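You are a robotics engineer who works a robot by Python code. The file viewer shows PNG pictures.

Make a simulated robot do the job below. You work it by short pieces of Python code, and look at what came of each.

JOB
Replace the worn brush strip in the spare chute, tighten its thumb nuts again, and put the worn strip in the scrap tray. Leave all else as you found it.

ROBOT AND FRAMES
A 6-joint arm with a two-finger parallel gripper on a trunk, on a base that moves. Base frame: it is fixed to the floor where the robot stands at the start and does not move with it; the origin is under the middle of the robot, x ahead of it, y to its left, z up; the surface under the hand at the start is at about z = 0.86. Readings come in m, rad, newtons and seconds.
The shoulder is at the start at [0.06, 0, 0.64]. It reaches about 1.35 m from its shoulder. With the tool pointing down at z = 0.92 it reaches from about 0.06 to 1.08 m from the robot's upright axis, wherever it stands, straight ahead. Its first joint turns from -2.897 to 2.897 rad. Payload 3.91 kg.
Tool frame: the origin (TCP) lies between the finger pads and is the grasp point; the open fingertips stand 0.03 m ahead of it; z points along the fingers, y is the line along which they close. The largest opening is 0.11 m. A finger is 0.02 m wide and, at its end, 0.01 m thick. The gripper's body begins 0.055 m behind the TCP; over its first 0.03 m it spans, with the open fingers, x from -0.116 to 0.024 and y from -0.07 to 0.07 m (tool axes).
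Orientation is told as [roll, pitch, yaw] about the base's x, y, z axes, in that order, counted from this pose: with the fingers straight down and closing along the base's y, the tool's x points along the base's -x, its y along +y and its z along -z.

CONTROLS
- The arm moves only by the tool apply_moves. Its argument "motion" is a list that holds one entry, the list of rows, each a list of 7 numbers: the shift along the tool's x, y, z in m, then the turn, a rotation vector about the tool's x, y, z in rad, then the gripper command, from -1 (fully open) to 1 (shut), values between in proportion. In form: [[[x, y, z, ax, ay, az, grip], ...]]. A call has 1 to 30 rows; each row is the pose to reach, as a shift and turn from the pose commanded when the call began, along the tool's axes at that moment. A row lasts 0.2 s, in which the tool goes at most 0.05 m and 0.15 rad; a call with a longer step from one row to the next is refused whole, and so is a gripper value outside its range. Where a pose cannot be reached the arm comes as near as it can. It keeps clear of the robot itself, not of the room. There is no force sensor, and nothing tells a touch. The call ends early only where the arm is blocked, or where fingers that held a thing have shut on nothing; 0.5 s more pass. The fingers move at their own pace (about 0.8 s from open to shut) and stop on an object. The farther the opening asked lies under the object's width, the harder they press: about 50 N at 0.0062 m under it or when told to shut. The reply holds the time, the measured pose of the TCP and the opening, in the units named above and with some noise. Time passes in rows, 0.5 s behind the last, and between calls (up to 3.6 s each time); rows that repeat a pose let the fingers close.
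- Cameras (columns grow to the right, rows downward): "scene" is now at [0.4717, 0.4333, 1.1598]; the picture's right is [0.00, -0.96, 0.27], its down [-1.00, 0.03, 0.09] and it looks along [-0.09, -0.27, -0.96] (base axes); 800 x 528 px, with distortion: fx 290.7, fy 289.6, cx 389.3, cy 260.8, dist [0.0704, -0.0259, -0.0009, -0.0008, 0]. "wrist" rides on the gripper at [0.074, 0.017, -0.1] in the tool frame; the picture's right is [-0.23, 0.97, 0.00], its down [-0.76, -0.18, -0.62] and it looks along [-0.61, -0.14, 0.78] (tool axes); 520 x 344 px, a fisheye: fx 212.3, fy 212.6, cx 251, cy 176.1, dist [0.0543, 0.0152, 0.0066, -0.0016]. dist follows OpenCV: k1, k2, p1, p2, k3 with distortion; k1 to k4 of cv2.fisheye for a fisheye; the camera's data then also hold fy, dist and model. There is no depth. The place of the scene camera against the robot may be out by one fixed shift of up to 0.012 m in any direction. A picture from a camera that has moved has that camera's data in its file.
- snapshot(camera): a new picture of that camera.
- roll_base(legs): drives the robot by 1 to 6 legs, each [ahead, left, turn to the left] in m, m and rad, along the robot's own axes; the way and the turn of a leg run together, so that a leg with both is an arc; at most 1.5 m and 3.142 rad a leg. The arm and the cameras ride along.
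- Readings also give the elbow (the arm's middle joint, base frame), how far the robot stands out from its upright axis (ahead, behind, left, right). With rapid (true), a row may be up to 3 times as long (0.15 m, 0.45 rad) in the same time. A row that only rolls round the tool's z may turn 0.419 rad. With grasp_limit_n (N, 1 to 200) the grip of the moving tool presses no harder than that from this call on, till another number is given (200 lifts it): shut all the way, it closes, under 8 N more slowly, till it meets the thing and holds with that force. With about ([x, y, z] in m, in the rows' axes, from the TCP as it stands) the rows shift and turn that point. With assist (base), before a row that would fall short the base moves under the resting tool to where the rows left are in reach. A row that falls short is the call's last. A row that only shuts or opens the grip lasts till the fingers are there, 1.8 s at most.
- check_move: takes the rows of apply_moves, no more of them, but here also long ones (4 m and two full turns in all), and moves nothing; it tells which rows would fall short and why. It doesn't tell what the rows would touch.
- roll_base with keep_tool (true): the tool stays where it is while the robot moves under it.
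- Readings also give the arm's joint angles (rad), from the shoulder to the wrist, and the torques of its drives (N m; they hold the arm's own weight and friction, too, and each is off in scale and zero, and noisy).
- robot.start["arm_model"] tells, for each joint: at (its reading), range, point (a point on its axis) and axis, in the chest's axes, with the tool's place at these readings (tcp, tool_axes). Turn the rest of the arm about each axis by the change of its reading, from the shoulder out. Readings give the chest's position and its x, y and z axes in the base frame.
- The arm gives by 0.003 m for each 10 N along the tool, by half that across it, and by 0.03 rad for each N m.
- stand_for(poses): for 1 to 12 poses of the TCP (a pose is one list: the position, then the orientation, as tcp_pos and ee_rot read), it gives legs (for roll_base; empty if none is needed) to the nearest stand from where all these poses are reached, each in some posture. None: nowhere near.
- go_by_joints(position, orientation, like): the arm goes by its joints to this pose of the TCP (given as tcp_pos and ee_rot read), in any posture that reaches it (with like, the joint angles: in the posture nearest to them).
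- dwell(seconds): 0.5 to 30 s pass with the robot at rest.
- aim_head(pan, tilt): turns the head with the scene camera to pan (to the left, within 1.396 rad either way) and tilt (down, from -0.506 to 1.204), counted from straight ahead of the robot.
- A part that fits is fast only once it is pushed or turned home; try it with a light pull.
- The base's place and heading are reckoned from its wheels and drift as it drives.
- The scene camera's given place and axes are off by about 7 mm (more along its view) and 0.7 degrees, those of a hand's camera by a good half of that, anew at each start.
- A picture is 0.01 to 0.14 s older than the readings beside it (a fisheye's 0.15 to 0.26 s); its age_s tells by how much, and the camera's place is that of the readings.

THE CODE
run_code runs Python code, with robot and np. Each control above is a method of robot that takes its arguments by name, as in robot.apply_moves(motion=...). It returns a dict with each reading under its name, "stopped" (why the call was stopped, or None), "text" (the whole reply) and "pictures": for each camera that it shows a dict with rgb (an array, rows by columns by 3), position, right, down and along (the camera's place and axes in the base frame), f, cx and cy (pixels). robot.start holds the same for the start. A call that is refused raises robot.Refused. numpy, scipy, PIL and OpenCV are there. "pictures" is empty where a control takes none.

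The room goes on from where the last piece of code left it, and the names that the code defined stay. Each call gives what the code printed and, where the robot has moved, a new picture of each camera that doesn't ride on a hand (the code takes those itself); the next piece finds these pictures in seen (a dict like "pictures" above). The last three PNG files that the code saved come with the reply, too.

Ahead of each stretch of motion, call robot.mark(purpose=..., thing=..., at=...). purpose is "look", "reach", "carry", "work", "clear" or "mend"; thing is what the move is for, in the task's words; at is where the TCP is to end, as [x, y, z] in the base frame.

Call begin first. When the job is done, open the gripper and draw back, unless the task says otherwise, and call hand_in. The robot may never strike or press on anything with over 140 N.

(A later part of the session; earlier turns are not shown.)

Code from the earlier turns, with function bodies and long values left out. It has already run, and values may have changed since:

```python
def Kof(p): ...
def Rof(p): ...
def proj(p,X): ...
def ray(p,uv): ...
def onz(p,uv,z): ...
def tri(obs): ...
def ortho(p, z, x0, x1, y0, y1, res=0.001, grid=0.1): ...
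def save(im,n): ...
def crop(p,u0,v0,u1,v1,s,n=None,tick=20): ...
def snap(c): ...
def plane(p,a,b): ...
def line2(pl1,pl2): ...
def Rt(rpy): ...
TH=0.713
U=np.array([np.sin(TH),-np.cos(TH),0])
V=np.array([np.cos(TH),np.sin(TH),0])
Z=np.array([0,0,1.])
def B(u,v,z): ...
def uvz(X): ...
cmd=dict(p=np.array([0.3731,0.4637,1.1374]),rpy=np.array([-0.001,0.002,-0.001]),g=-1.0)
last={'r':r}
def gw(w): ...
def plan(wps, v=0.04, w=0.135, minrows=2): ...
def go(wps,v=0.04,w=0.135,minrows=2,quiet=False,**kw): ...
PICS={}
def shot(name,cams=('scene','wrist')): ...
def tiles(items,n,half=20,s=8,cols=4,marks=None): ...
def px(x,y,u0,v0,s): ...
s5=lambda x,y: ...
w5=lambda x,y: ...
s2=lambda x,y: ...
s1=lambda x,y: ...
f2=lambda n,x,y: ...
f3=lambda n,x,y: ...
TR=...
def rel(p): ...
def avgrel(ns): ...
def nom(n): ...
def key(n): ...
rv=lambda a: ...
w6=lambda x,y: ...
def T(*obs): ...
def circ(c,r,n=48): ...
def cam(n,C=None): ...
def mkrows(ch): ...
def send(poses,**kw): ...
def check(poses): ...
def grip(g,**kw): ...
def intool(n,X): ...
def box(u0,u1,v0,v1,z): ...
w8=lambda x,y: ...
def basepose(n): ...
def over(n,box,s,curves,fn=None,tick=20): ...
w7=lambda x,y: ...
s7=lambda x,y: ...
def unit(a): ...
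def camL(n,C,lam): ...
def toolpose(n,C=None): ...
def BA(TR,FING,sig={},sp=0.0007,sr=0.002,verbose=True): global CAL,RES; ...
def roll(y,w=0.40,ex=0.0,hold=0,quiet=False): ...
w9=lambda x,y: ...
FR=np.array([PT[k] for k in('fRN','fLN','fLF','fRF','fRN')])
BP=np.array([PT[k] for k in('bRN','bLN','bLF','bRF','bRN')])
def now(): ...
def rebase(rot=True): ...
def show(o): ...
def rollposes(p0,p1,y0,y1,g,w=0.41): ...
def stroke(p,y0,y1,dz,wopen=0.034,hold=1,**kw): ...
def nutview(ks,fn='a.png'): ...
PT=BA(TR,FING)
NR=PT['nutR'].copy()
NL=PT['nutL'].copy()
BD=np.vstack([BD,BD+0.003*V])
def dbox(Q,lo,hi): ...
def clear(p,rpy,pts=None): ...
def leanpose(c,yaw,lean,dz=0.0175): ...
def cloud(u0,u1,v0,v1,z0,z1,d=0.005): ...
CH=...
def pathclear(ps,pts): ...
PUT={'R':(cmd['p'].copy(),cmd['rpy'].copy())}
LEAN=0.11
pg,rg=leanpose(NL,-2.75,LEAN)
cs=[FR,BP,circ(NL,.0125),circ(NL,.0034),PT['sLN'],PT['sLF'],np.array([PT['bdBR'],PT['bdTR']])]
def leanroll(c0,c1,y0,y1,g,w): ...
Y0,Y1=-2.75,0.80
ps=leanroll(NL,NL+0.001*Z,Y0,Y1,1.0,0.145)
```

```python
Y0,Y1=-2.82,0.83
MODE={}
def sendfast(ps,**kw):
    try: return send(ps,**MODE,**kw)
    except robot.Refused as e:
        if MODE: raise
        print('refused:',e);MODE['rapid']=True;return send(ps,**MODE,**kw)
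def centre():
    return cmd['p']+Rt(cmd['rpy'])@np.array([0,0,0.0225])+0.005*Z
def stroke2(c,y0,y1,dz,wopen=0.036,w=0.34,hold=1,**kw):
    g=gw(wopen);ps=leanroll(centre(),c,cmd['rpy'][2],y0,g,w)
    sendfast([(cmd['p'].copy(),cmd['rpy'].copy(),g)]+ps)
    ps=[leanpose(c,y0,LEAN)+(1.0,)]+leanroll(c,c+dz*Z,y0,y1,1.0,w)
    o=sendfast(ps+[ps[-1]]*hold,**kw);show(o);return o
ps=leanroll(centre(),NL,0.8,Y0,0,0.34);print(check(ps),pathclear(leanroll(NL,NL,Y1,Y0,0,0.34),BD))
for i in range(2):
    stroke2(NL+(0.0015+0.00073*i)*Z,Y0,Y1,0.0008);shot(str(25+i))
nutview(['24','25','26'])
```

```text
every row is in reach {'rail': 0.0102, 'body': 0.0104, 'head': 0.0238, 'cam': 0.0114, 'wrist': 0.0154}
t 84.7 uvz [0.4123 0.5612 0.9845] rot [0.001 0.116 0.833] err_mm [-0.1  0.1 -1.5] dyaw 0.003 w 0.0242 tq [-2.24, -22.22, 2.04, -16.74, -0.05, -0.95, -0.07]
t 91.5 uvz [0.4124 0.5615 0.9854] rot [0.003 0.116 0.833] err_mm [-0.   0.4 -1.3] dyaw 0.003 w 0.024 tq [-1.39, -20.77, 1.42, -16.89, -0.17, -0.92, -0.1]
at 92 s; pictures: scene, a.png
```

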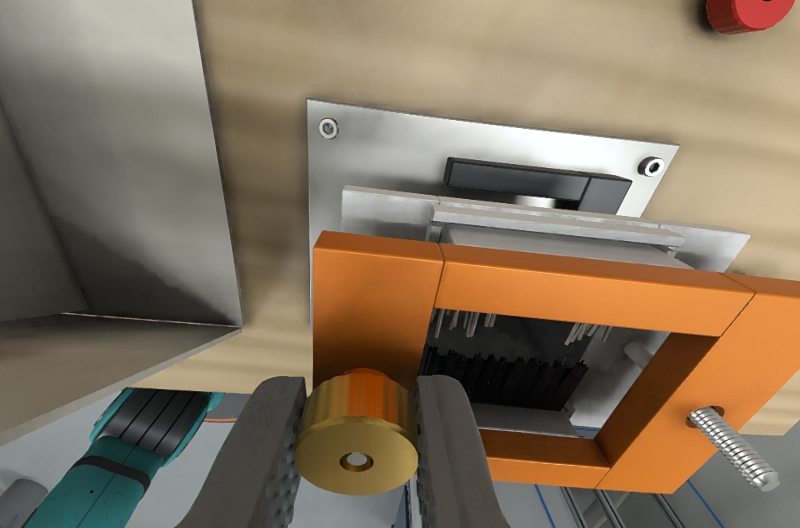

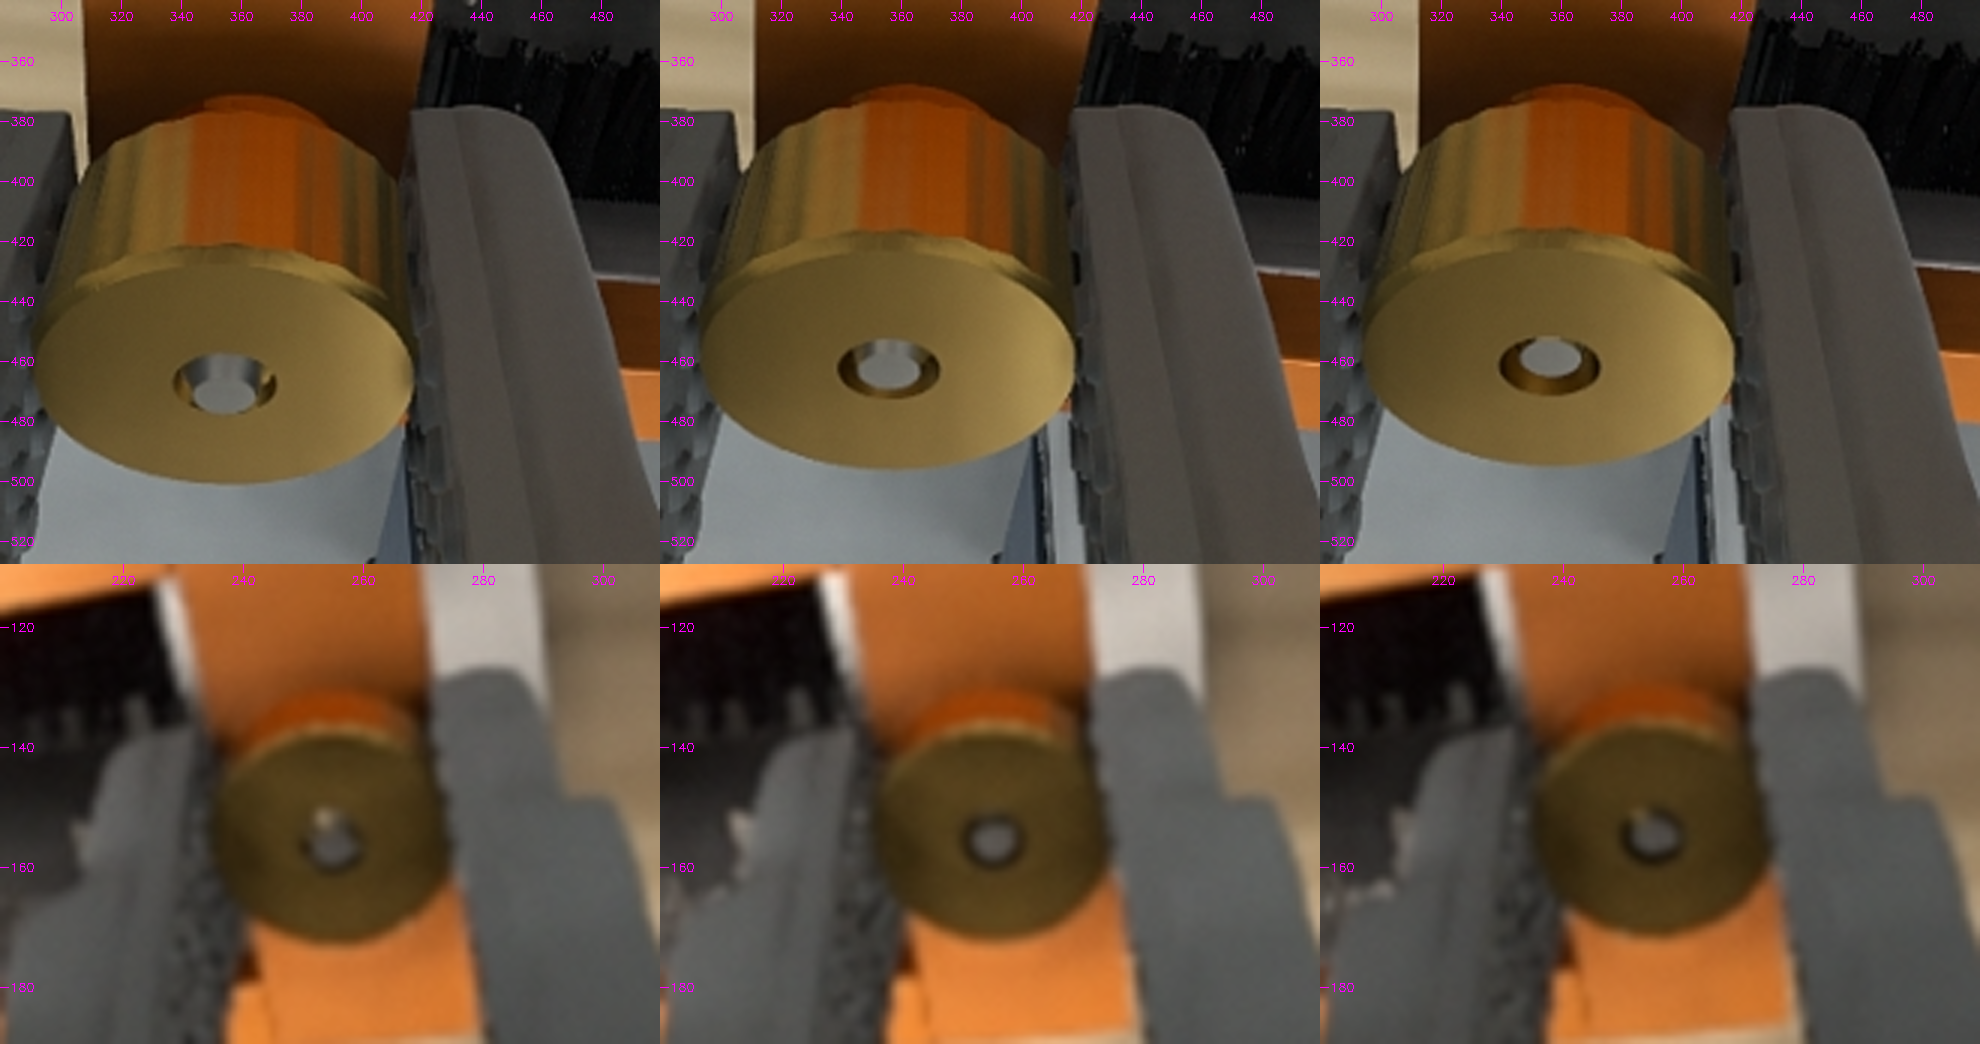

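```python
ks=[]
for i in range(2,7):
    z=now()[0][2]
    stroke2(NL+(0.0012+0.00073*i)*Z,Y0,Y1,0.0008 if i<4 else 0.0028);k=str(25+i);shot(k);ks.append(k)
    if now()[0][2]-z>0.0017: print('free?');break
nutview(ks[-3:])
```

```text
t 98.4 uvz [0.4123 0.5612 0.9861] rot [-0.001  0.115  0.833] err_mm [-0.1  0.1 -1. ] dyaw 0.003 w 0.0242 tq [-2.88, -21.07, 2.05, -14.86, 0.31, -0.81, -0.07]
t 105.3 uvz [0.4123 0.5614 0.9867] rot [0.001 0.117 0.834] err_mm [-0.1  0.3 -1.2] dyaw 0.004 w 0.0243 tq [-2.92, -21.16, 1.47, -15.53, 0.08, -0.91, -0.14]
t 112.2 uvz [0.4124 0.5611 0.9871] rot [0.004 0.117 0.834] err_mm [ 0.  -0.  -3.6] dyaw 0.004 w 0.0239 tq [-2.83, -23.5, 1.55, -17.15, -0.02, -0.75, -0.05]
t 119.0 uvz [0.4125 0.5616 0.9899] rot [0.007 0.112 0.833] err_mm [ 0.1  0.5 -1.4] dyaw 0.003 w 0.0242 tq [-1.39, -22.61, 1.78, -15.16, -0.41, -0.23, -0.1]
free?
at 119 s; pictures: scene, a.png
```

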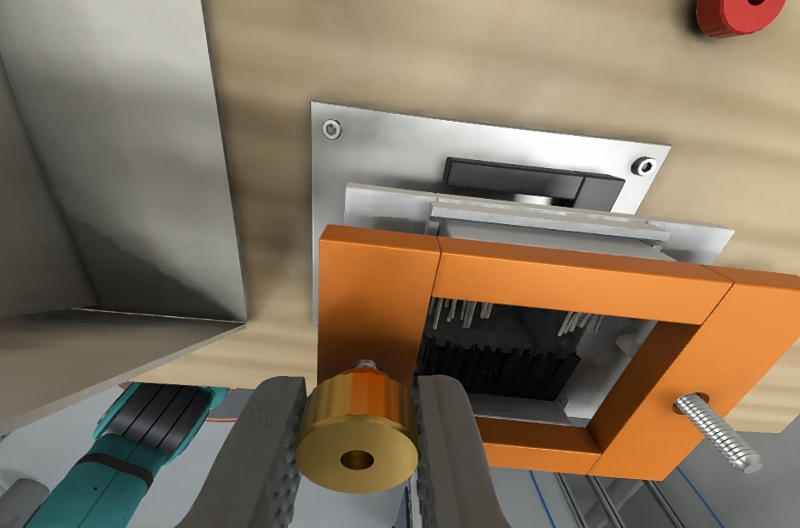

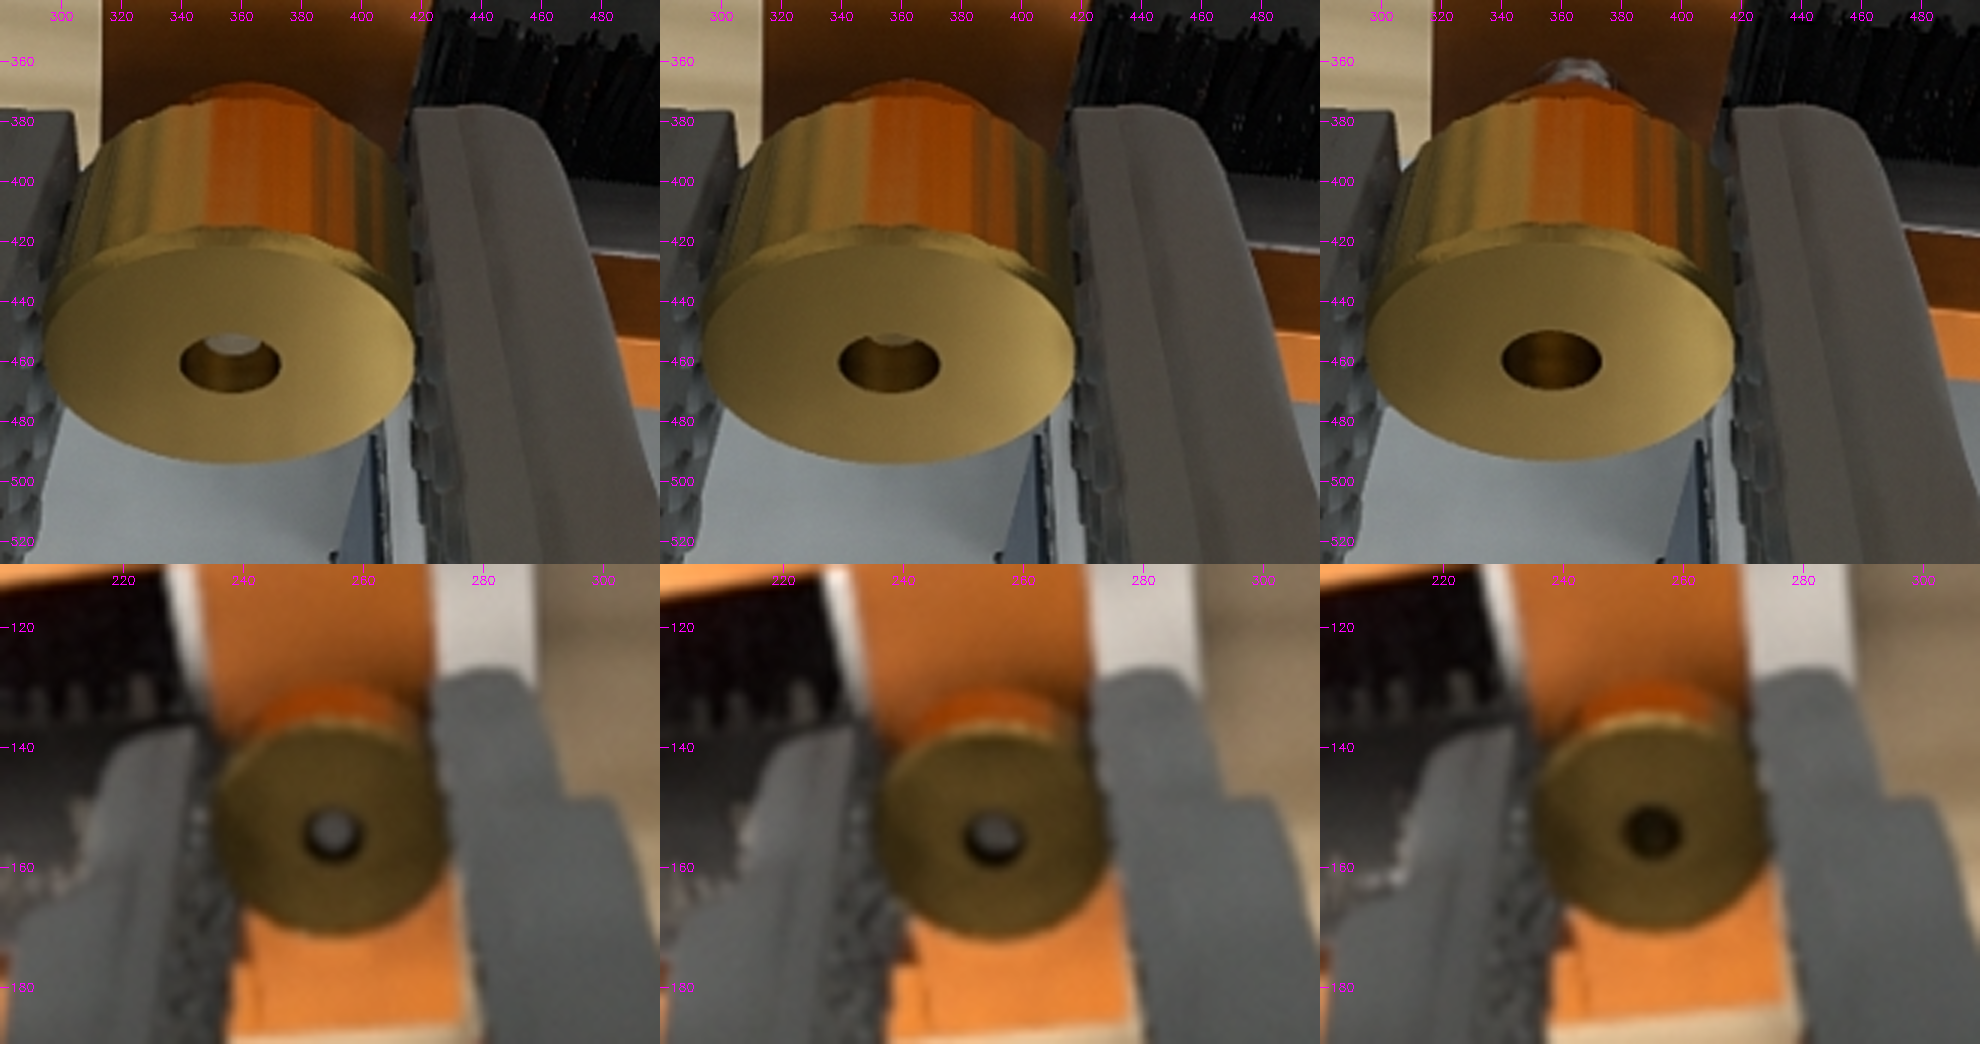

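```python
X=T(('S30',px(1552-1320,360,280,340,3)),('W30',px(1653-1320,833-564,200,110,6)));nt=intool('S30',X);print(nt)
rp=np.array([0,LEAN,0.5]);PL=B(0.61,0.49,0.8759)-Rt(rp)@nt;print(uvz(PL))
robot.mark(purpose='carry',thing='left thumb nut',at=PL.tolist())
p=cmd['p'].copy()
ps=plan([(p+0.016*Z,None,None)],v=0.008)[:-1]
c0=dict(cmd);cmd.update(p=ps[-1][0])
ps+=plan([(p+0.026*Z+0.004*U,None,None),(B(0.50,0.53,1.022),[0,LEAN,0.7],None),(B(0.59,0.495,1.0),rp,None),(PL+0.05*Z,rp,None),(PL+0.008*Z,rp,None)]);cmd.update(c0)
print(pathclear(ps,BD),pathclear(ps,CH))
show(send(ps))
rebase(rot=False)
go([(PL-0.0004*Z,None,None)],v=0.008);shot('31')
robot.mark(purpose='clear',thing='left thumb nut',at=(PL+0.03*Z).tolist())
grip(gw(0.04));shot('32');PUT['L']=(cmd['p'].copy(),cmd['rpy'].copy())
nutview(['31','32'])
```

```text
uvz [0.4126 0.5595 0.9725] res [[-0.1, -0.0], [-0.0, 0.0]]
[0.0002 0.     0.0176]
[0.6104 0.4921 0.8934]
{'rail': 0.0137, 'body': 0.0148, 'head': 0.014, 'cam': 0.1087, 'wrist': 0.018} {'rail': 0.0323, 'body': 0.0417, 'head': 0.0402, 'cam': 0.0963, 'wrist': 0.0904}
t 122.0 uvz [0.6111 0.4929 0.8997] rot [0.009 0.114 0.503] err_mm [ 0.7  0.8 -1.7] dyaw 0.003 w 0.0242 tq [-1.6, -30.14, 1.97, -14.76, -0.31, -0.33, -0.04]
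rebase [ 0.7  0.8 -1.7] [0.0086 0.0039 0.003 ]
t 123.1 uvz [0.6106 0.4922 0.8934] rot [0.008 0.113 0.503] err_mm [0.1 0.1 0.5] dyaw 0.003 w 0.0242 tq [-0.72, -29.55, 1.55, -14.49, -0.35, -0.21, -0.11]
t 123.7 uvz [0.6102 0.4915 0.8931] rot [0.009 0.114 0.503] err_mm [-0.2 -0.5  0.1] dyaw 0.003 w 0.0401 tq [-1.53, -29.87, 2.17, -15.15, -0.26, -0.17, -0.09]
at 124 s; pictures: scene, a.png
```

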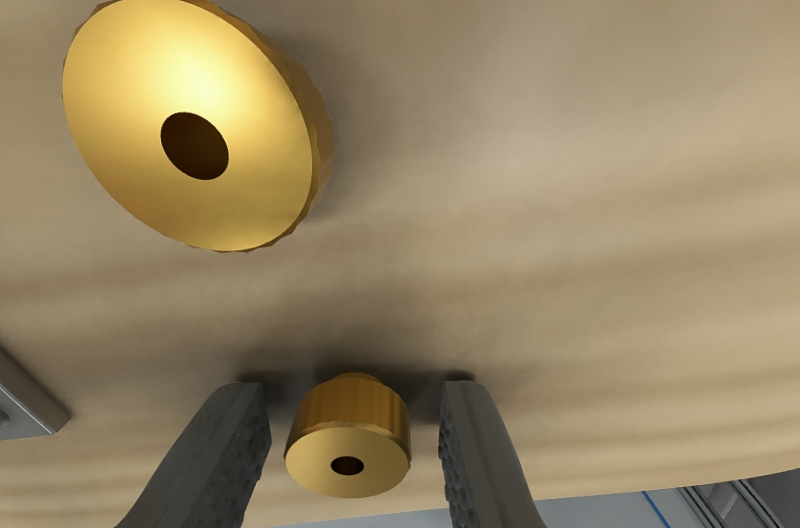

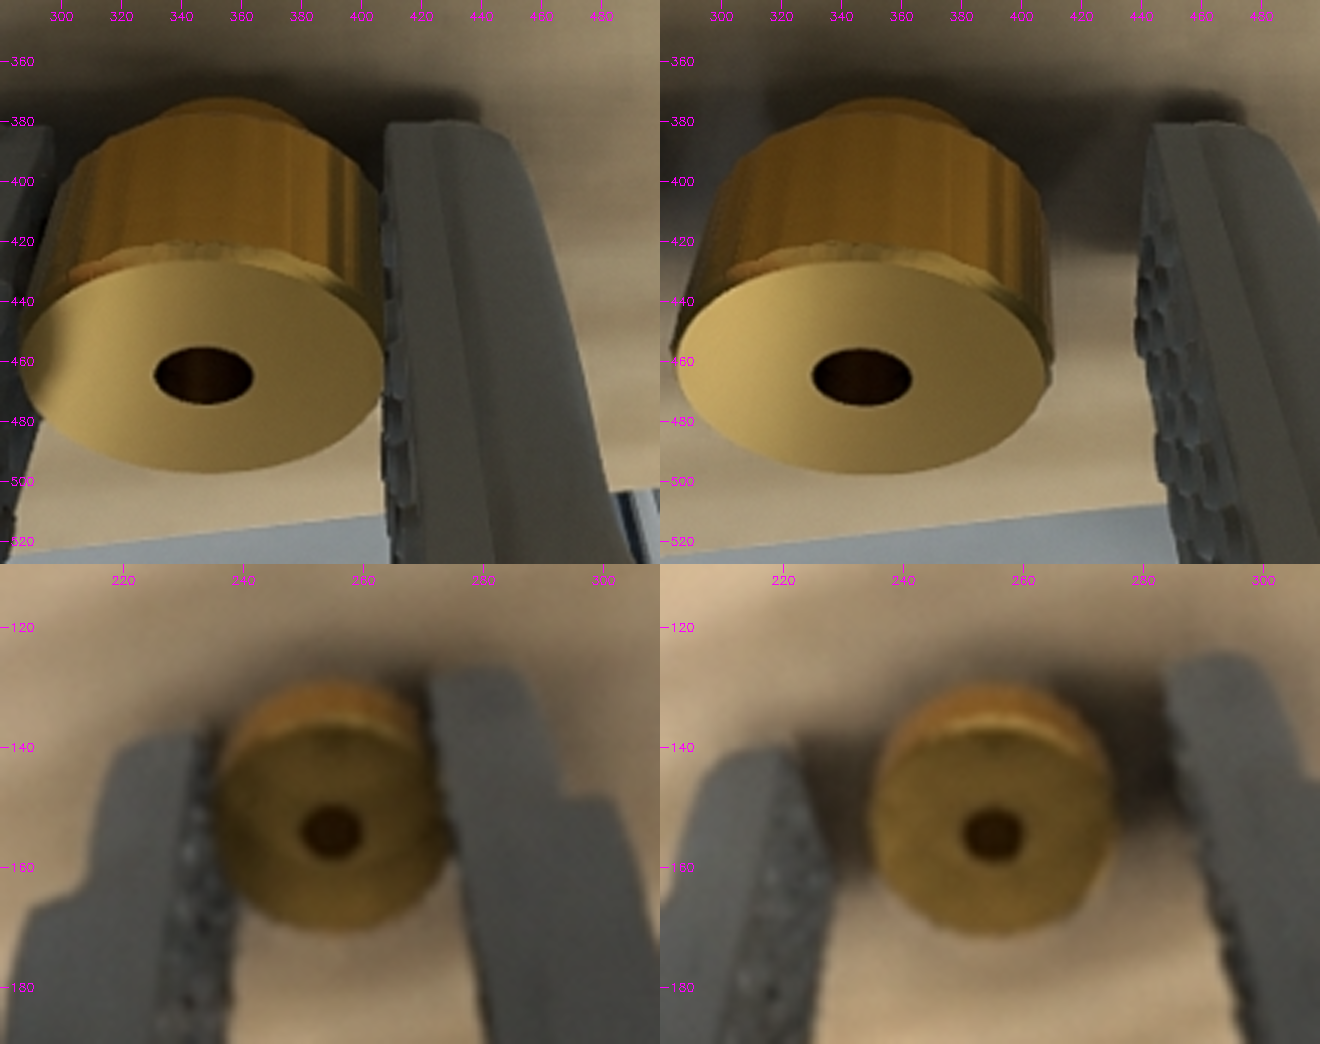

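```python
NUTL=T(('S32',px(862-660,377,280,340,3)),('W32',px(993-660,834-564,200,110,6)))
def onplane(n,uv,axis,val):
    c=cam(n);v=ray(c,uv);t=(val-c['position']@axis)/(v@axis);return c['position']+v*t[:,None]
print(uvz(onplane('S8',[px(58,421,200,250,3),px(1,500,200,250,3),px(880,320,200,250,3),px(917,392,200,250,3)],U,0.516)))
print(uvz(onplane('S24',[px(626,470,0,0,2),px(607,508,0,0,2)],V,0.5966)))
YU=TH-np.pi/2   # head toward +u
PF=B(0.458,0.5587,0.9715)
robot.mark(purpose='reach',thing='clamp frame of the spare chute',at=PF.tolist())
p=cmd['p'].copy()
ps=plan([(p+0.025*Z,None,None),(B(0.595,0.50,0.99),[0,0.06,0.1],gw(0.06)),(B(0.50,0.545,1.035),[0,0,-0.6],gw(0.095)),(PF+0.05*Z,YU,None),(PF+0.035*Z,YU,None)])
print(pathclear(ps,BD),pathclear(ps,CH),clear(PF,[0,0,YU]))
```

```text
uvz [0.6096 0.4895 0.8757] res [[0.2, 0.0], [0.1, -0.0]]
[[0.516  0.5963 0.9418]
 [0.516  0.5965 0.9501]
 [0.516  0.521  0.9416]
 [0.516  0.521  0.9502]]
[[0.3993 0.5966 0.9414]
 [0.3996 0.5966 0.9506]]
{'rail': 0.0961, 'body': 0.0851, 'head': 0.1501, 'cam': 0.0446, 'wrist': 0.0722} {'rail': 0.032, 'body': 0.041, 'head': 0.0513, 'cam': 0.0951, 'wrist': 0.0884} {'rail': np.float64(0.0961735442417753), 'body': np.float64(0.08507204035304246), 'head': np.float64(0.15014468702186817), 'cam': np.float64(0.03184948728620225), 'wrist': np.float64(0.0631052575793909)}
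at 124 s; pictures: none, as the robot has not moved
```

```python
show(send(ps+[ps[-1]]));shot('33');rebase(rot=False)
PF=B(0.458,0.5587,0.973)
go([(PF,YU,gw(0.088))],v=0.015);shot('34')
FR=np.array([B(.516,.521,.9502),B(.3998,.5208,.9502),B(.3998,.5966,.9502),B(.516,.5968,.9502),B(.516,.521,.9502)])
cs=[FR,BP,NL+0.0016*Z,NR+0.0016*Z]
over('S33',(0,0,800,528),2,cs,'a.png',50);over('S34',(0,0,800,528),2,cs,'b.png',50);over('W34',(0,0,520,260),3,cs,'c.png')
```

```text
t 127.0 uvz [0.458  0.5587 1.0065] rot [-0.003  0.002 -0.858] err_mm [-0. -0. -0.] dyaw -0.000 w 0.0949 tq [-0.9, -23.63, 1.45, -15.26, -0.36, -0.36, -0.1]
rebase [-0. -0. -0.] [-0.003   0.0018 -0.0002]
t 128.5 uvz [0.4577 0.5585 0.9735] rot [-0.004  0.003 -0.857] err_mm [-0.3 -0.2  0.5] dyaw 0.000 w 0.0891 tq [-1.54, -23.68, 1.39, -15.18, -0.31, -0.4, -0.1]
at 129 s; pictures: scene, a.png, b.png, c.png
```

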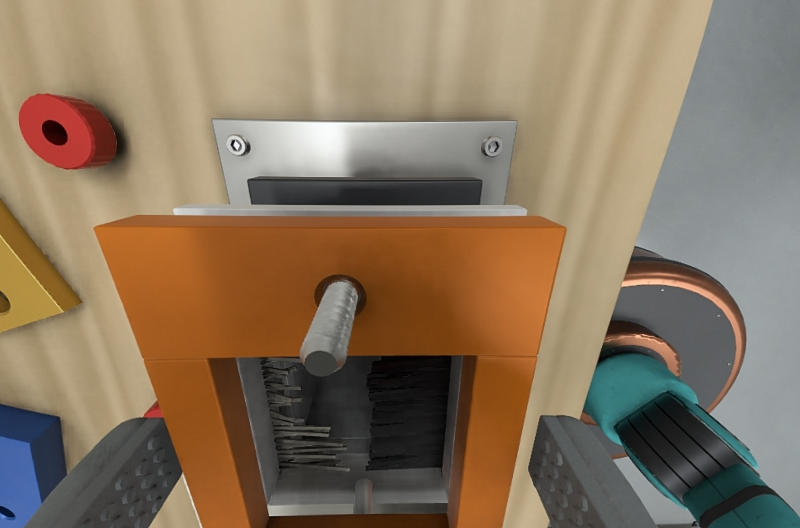

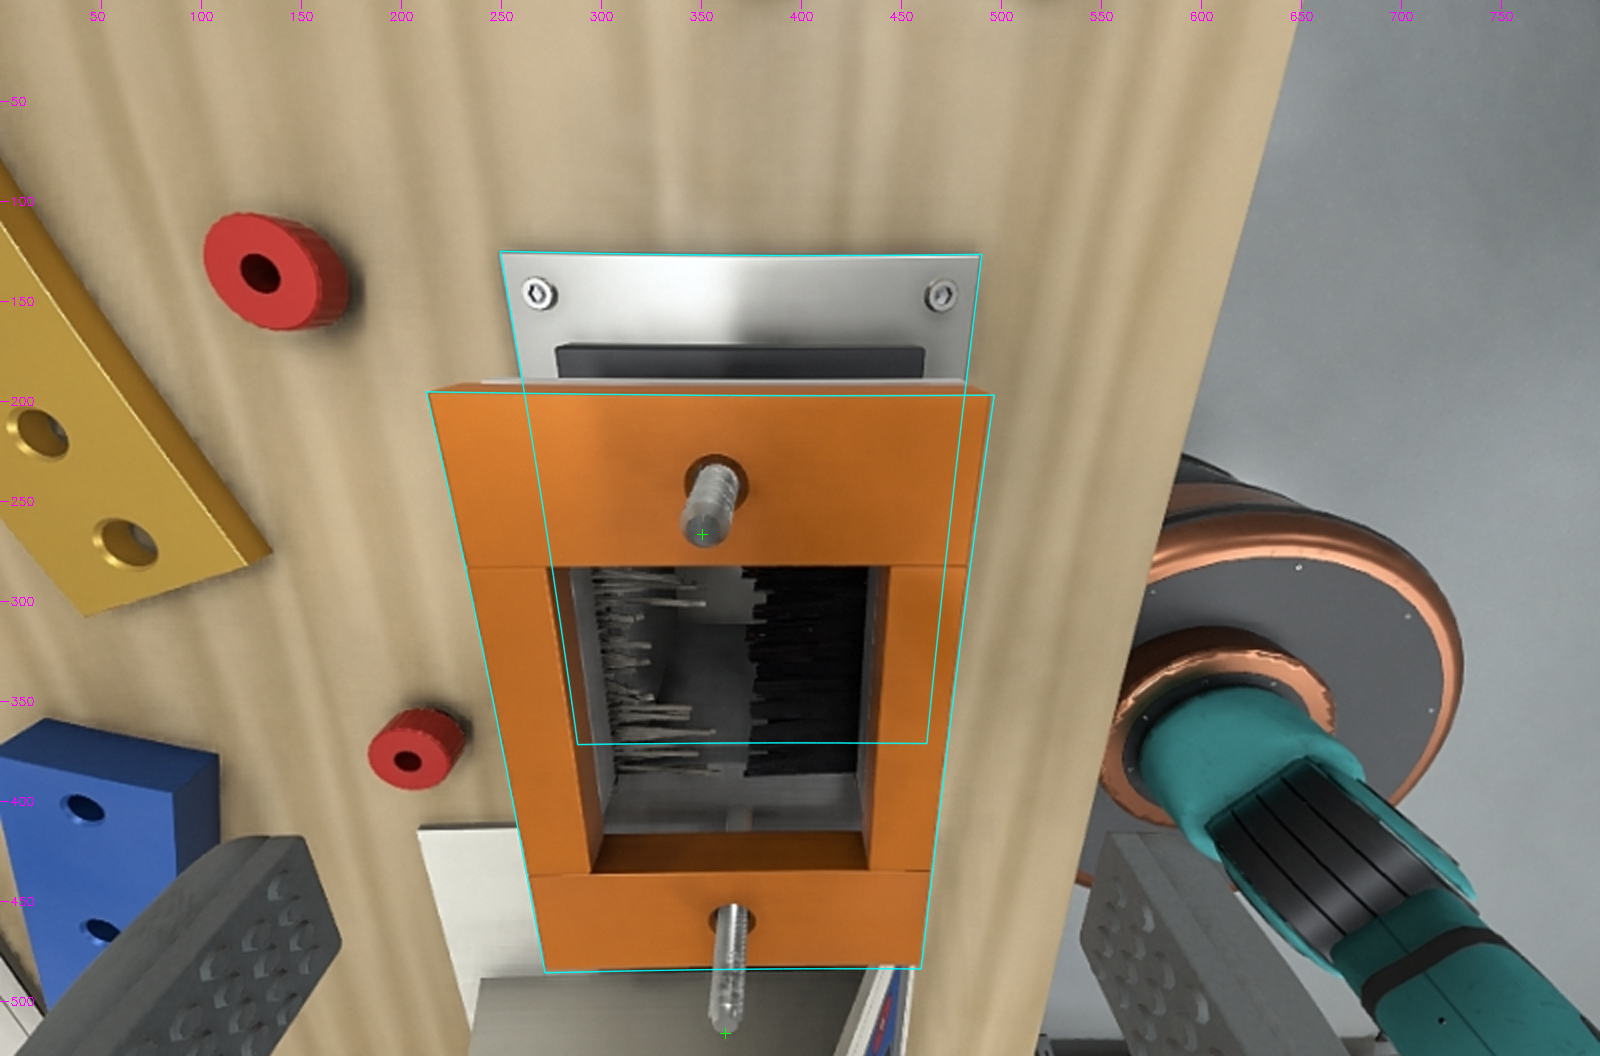

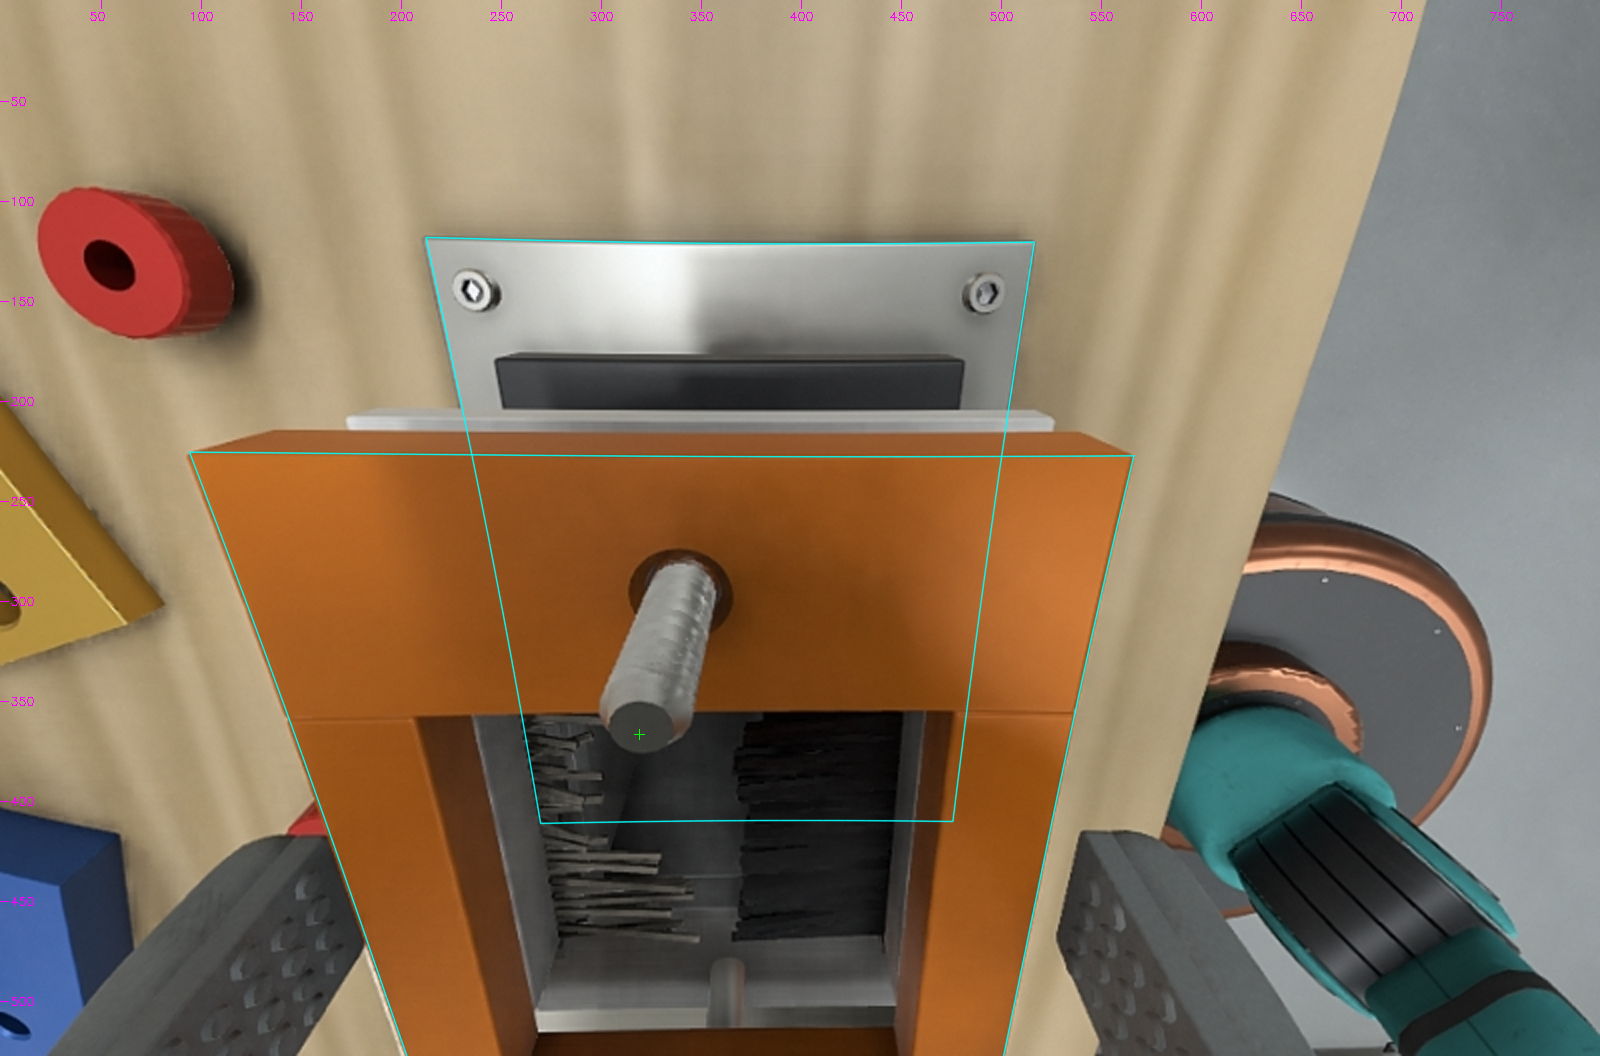

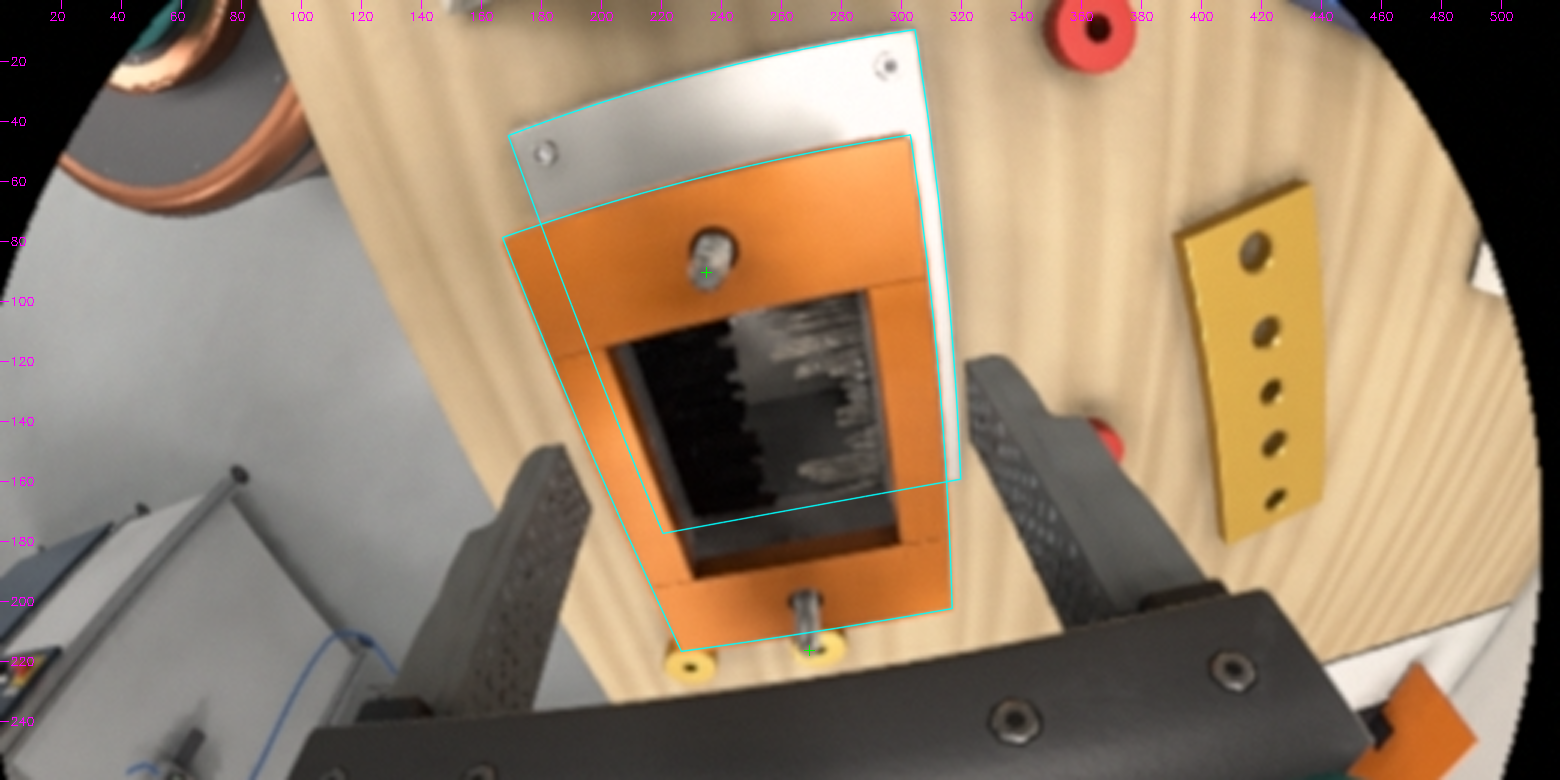

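```python
T(f2('S5',140,338),f3('W5',1238,226),f3('W19',178,686))
T(f2('S5',243,335),f3('W5',1190,205),f3('W19',270,553))
TR['stR']=[f2('S33',704,531),f2('S34',641,727),f2('S22',264,922),f3('W22',1108,246),f2('S24',1573,974)]
T(*TR['stR']);T(f2('S33',725,1027),f3('W34',707,273))
grip(1.0,grasp_limit_n=35);shot('35')
PFT=B(0.625,0.665,0.8595+0.9735-0.9415)
robot.mark(purpose='carry',thing='clamp frame of the spare chute',at=PFT.tolist())
go([(PF+0.04*Z,None,None)],v=0.012);shot('36')
crop(PICS['S36'],0,0,800,528,2,'a.png',50);crop(PICS['W36'],100,0,420,250,4,'b.png')
```

```text
uvz [0.7757 0.5221 0.9162] res [[-0.8, 1.7], [-0.6, -0.1], [-1.6, -1.2]]
uvz [0.7759 0.5228 0.8597] res [[-1.7, -0.1], [-0.4, 0.1], [0.7, -0.2]]
uvz [0.5028 0.5588 0.9669] res [[0.7, 0.2], [2.5, -2.4], [1.4, 1.8], [0.5, -0.5], [-3.0, 0.4]]
uvz [0.4129 0.5587 0.9672] res [[0.2, 0.0], [0.1, -0.0]]
t 129.3 uvz [0.4577 0.5584 0.9732] rot [ 0.002  0.004 -0.858] err_mm [-0.3 -0.3  0.2] dyaw 0.000 w 0.0754 tq [-0.25, -22.84, 1.88, -14.78, -0.58, -0.16, -0.07]
t 131.0 uvz [0.4583 0.5579 1.0135] rot [ 0.002  0.004 -0.858] err_mm [ 0.3 -0.8  0.5] dyaw 0.000 w 0.0752 tq [-1.21, -23.39, 1.42, -15.56, -0.44, -0.22, -0.11]
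at 131 s; pictures: scene, a.png, b.png
```

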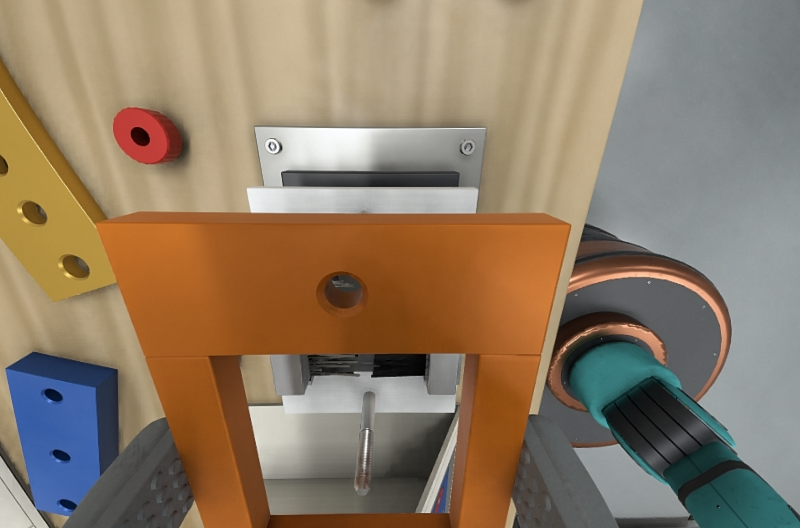

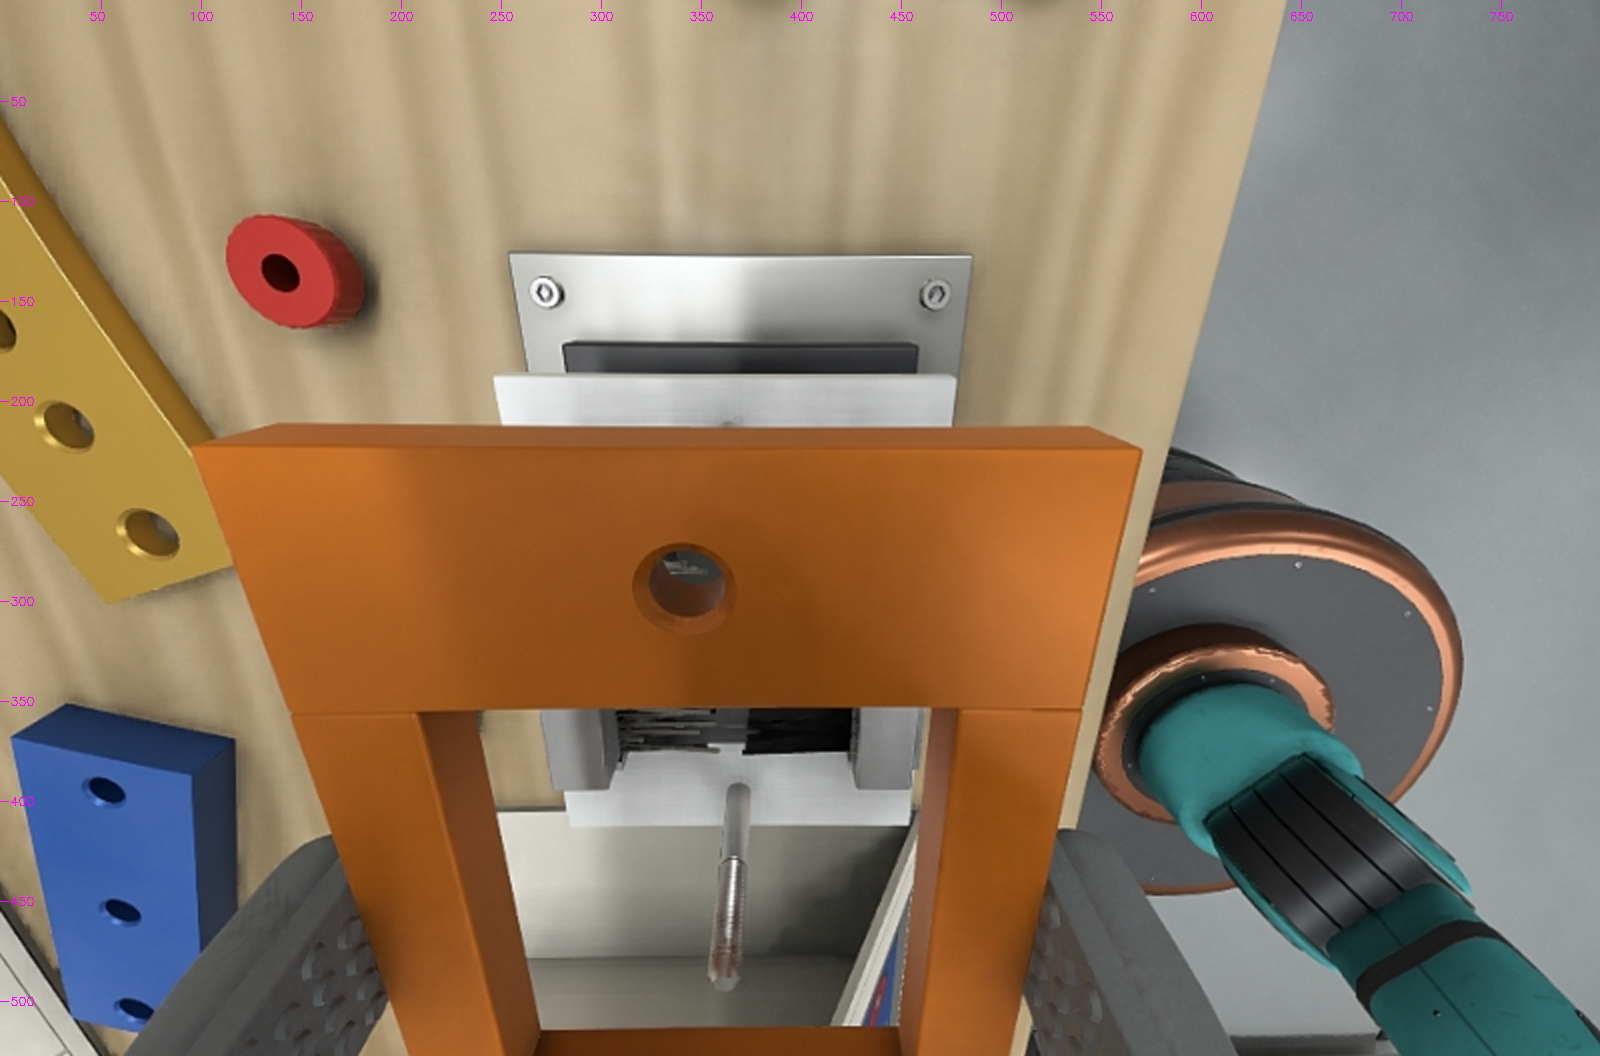

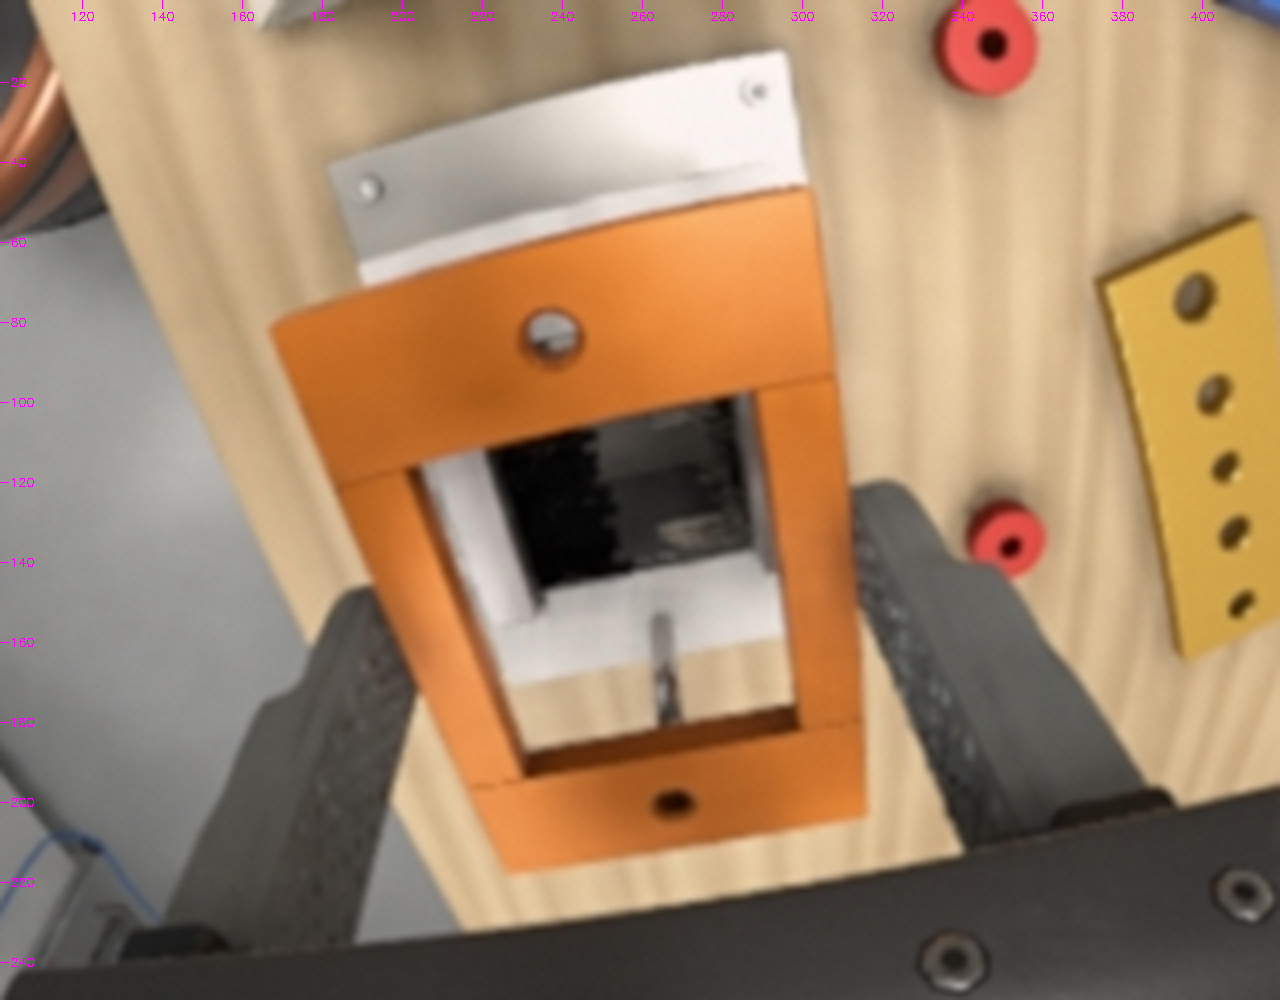

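```python
ps=plan([(B(0.54,0.61,1.018),None,None),(B(0.615,0.66,0.99),None,None),(PFT+0.05*Z,None,None),(PFT+0.008*Z,None,None)])
print(pathclear(ps,CH))
show(send(ps));rebase(rot=False)
go([(PFT-0.0003*Z,None,None)],v=0.008);shot('37')
robot.mark(purpose='clear',thing='clamp frame of the spare chute',at=(PFT+0.03*Z).tolist())
grip(gw(0.09));shot('38');PUT['F']=(cmd['p'].copy(),cmd['rpy'].copy())
PS=B(0.458,0.587,0.962)
robot.mark(purpose='reach',thing='worn brush strip',at=PS.tolist())
ps=plan([(PFT+0.03*Z,None,None),(B(0.61,0.66,0.99),None,gw(0.07)),(B(0.53,0.62,1.03),None,gw(0.045)),(PS+0.05*Z,None,gw(0.035))])
show(send(ps+[ps[-1]]));shot('39')
crop(PICS['S38'],0,0,800,528,1,'c.png',50)
crop(PICS['S39'],150,130,580,528,3,'a.png');crop(PICS['W39'],160,20,340,210,6,'b.png')
```

```text
{'rail': 0.0841, 'body': 0.0803, 'head': 0.0598, 'cam': 0.0792, 'wrist': 0.0999}
t 133.4 uvz [0.6253 0.665  0.8993] rot [ 0.002  0.004 -0.858] err_mm [ 0.3 -0.  -0.2] dyaw 0.000 w 0.0752 tq [-1.59, -38.68, 1.61, -15.62, -0.41, -0.46, -0.12]
rebase [ 0.3 -0.  -0.2] [0.0022 0.0044 0.0002]
t 134.3 uvz [0.6248 0.6651 0.8913] rot [ 0.001  0.004 -0.858] err_mm [-0.2  0.1  0.1] dyaw 0.000 w 0.0752 tq [-1.46, -38.72, 1.68, -15.51, -0.29, -0.4, -0.14]
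t 134.9 uvz [0.6243 0.6647 0.8908] rot [ 0.001  0.005 -0.857] err_mm [-0.7 -0.3 -0.4] dyaw 0.000 w 0.0902 tq [-0.96, -37.34, 1.87, -15.05, -0.34, -0.32, -0.1]
t 137.4 uvz [0.4583 0.5868 1.0133] rot [ 0.003  0.008 -0.859] err_mm [ 0.3 -0.2  1.3] dyaw -0.002 w 0.0342 tq [-1.75, -24.5, 1.59, -15.2, -0.31, -0.44, -0.11]
at 137 s; pictures: scene, c.png, a.png, b.png
```

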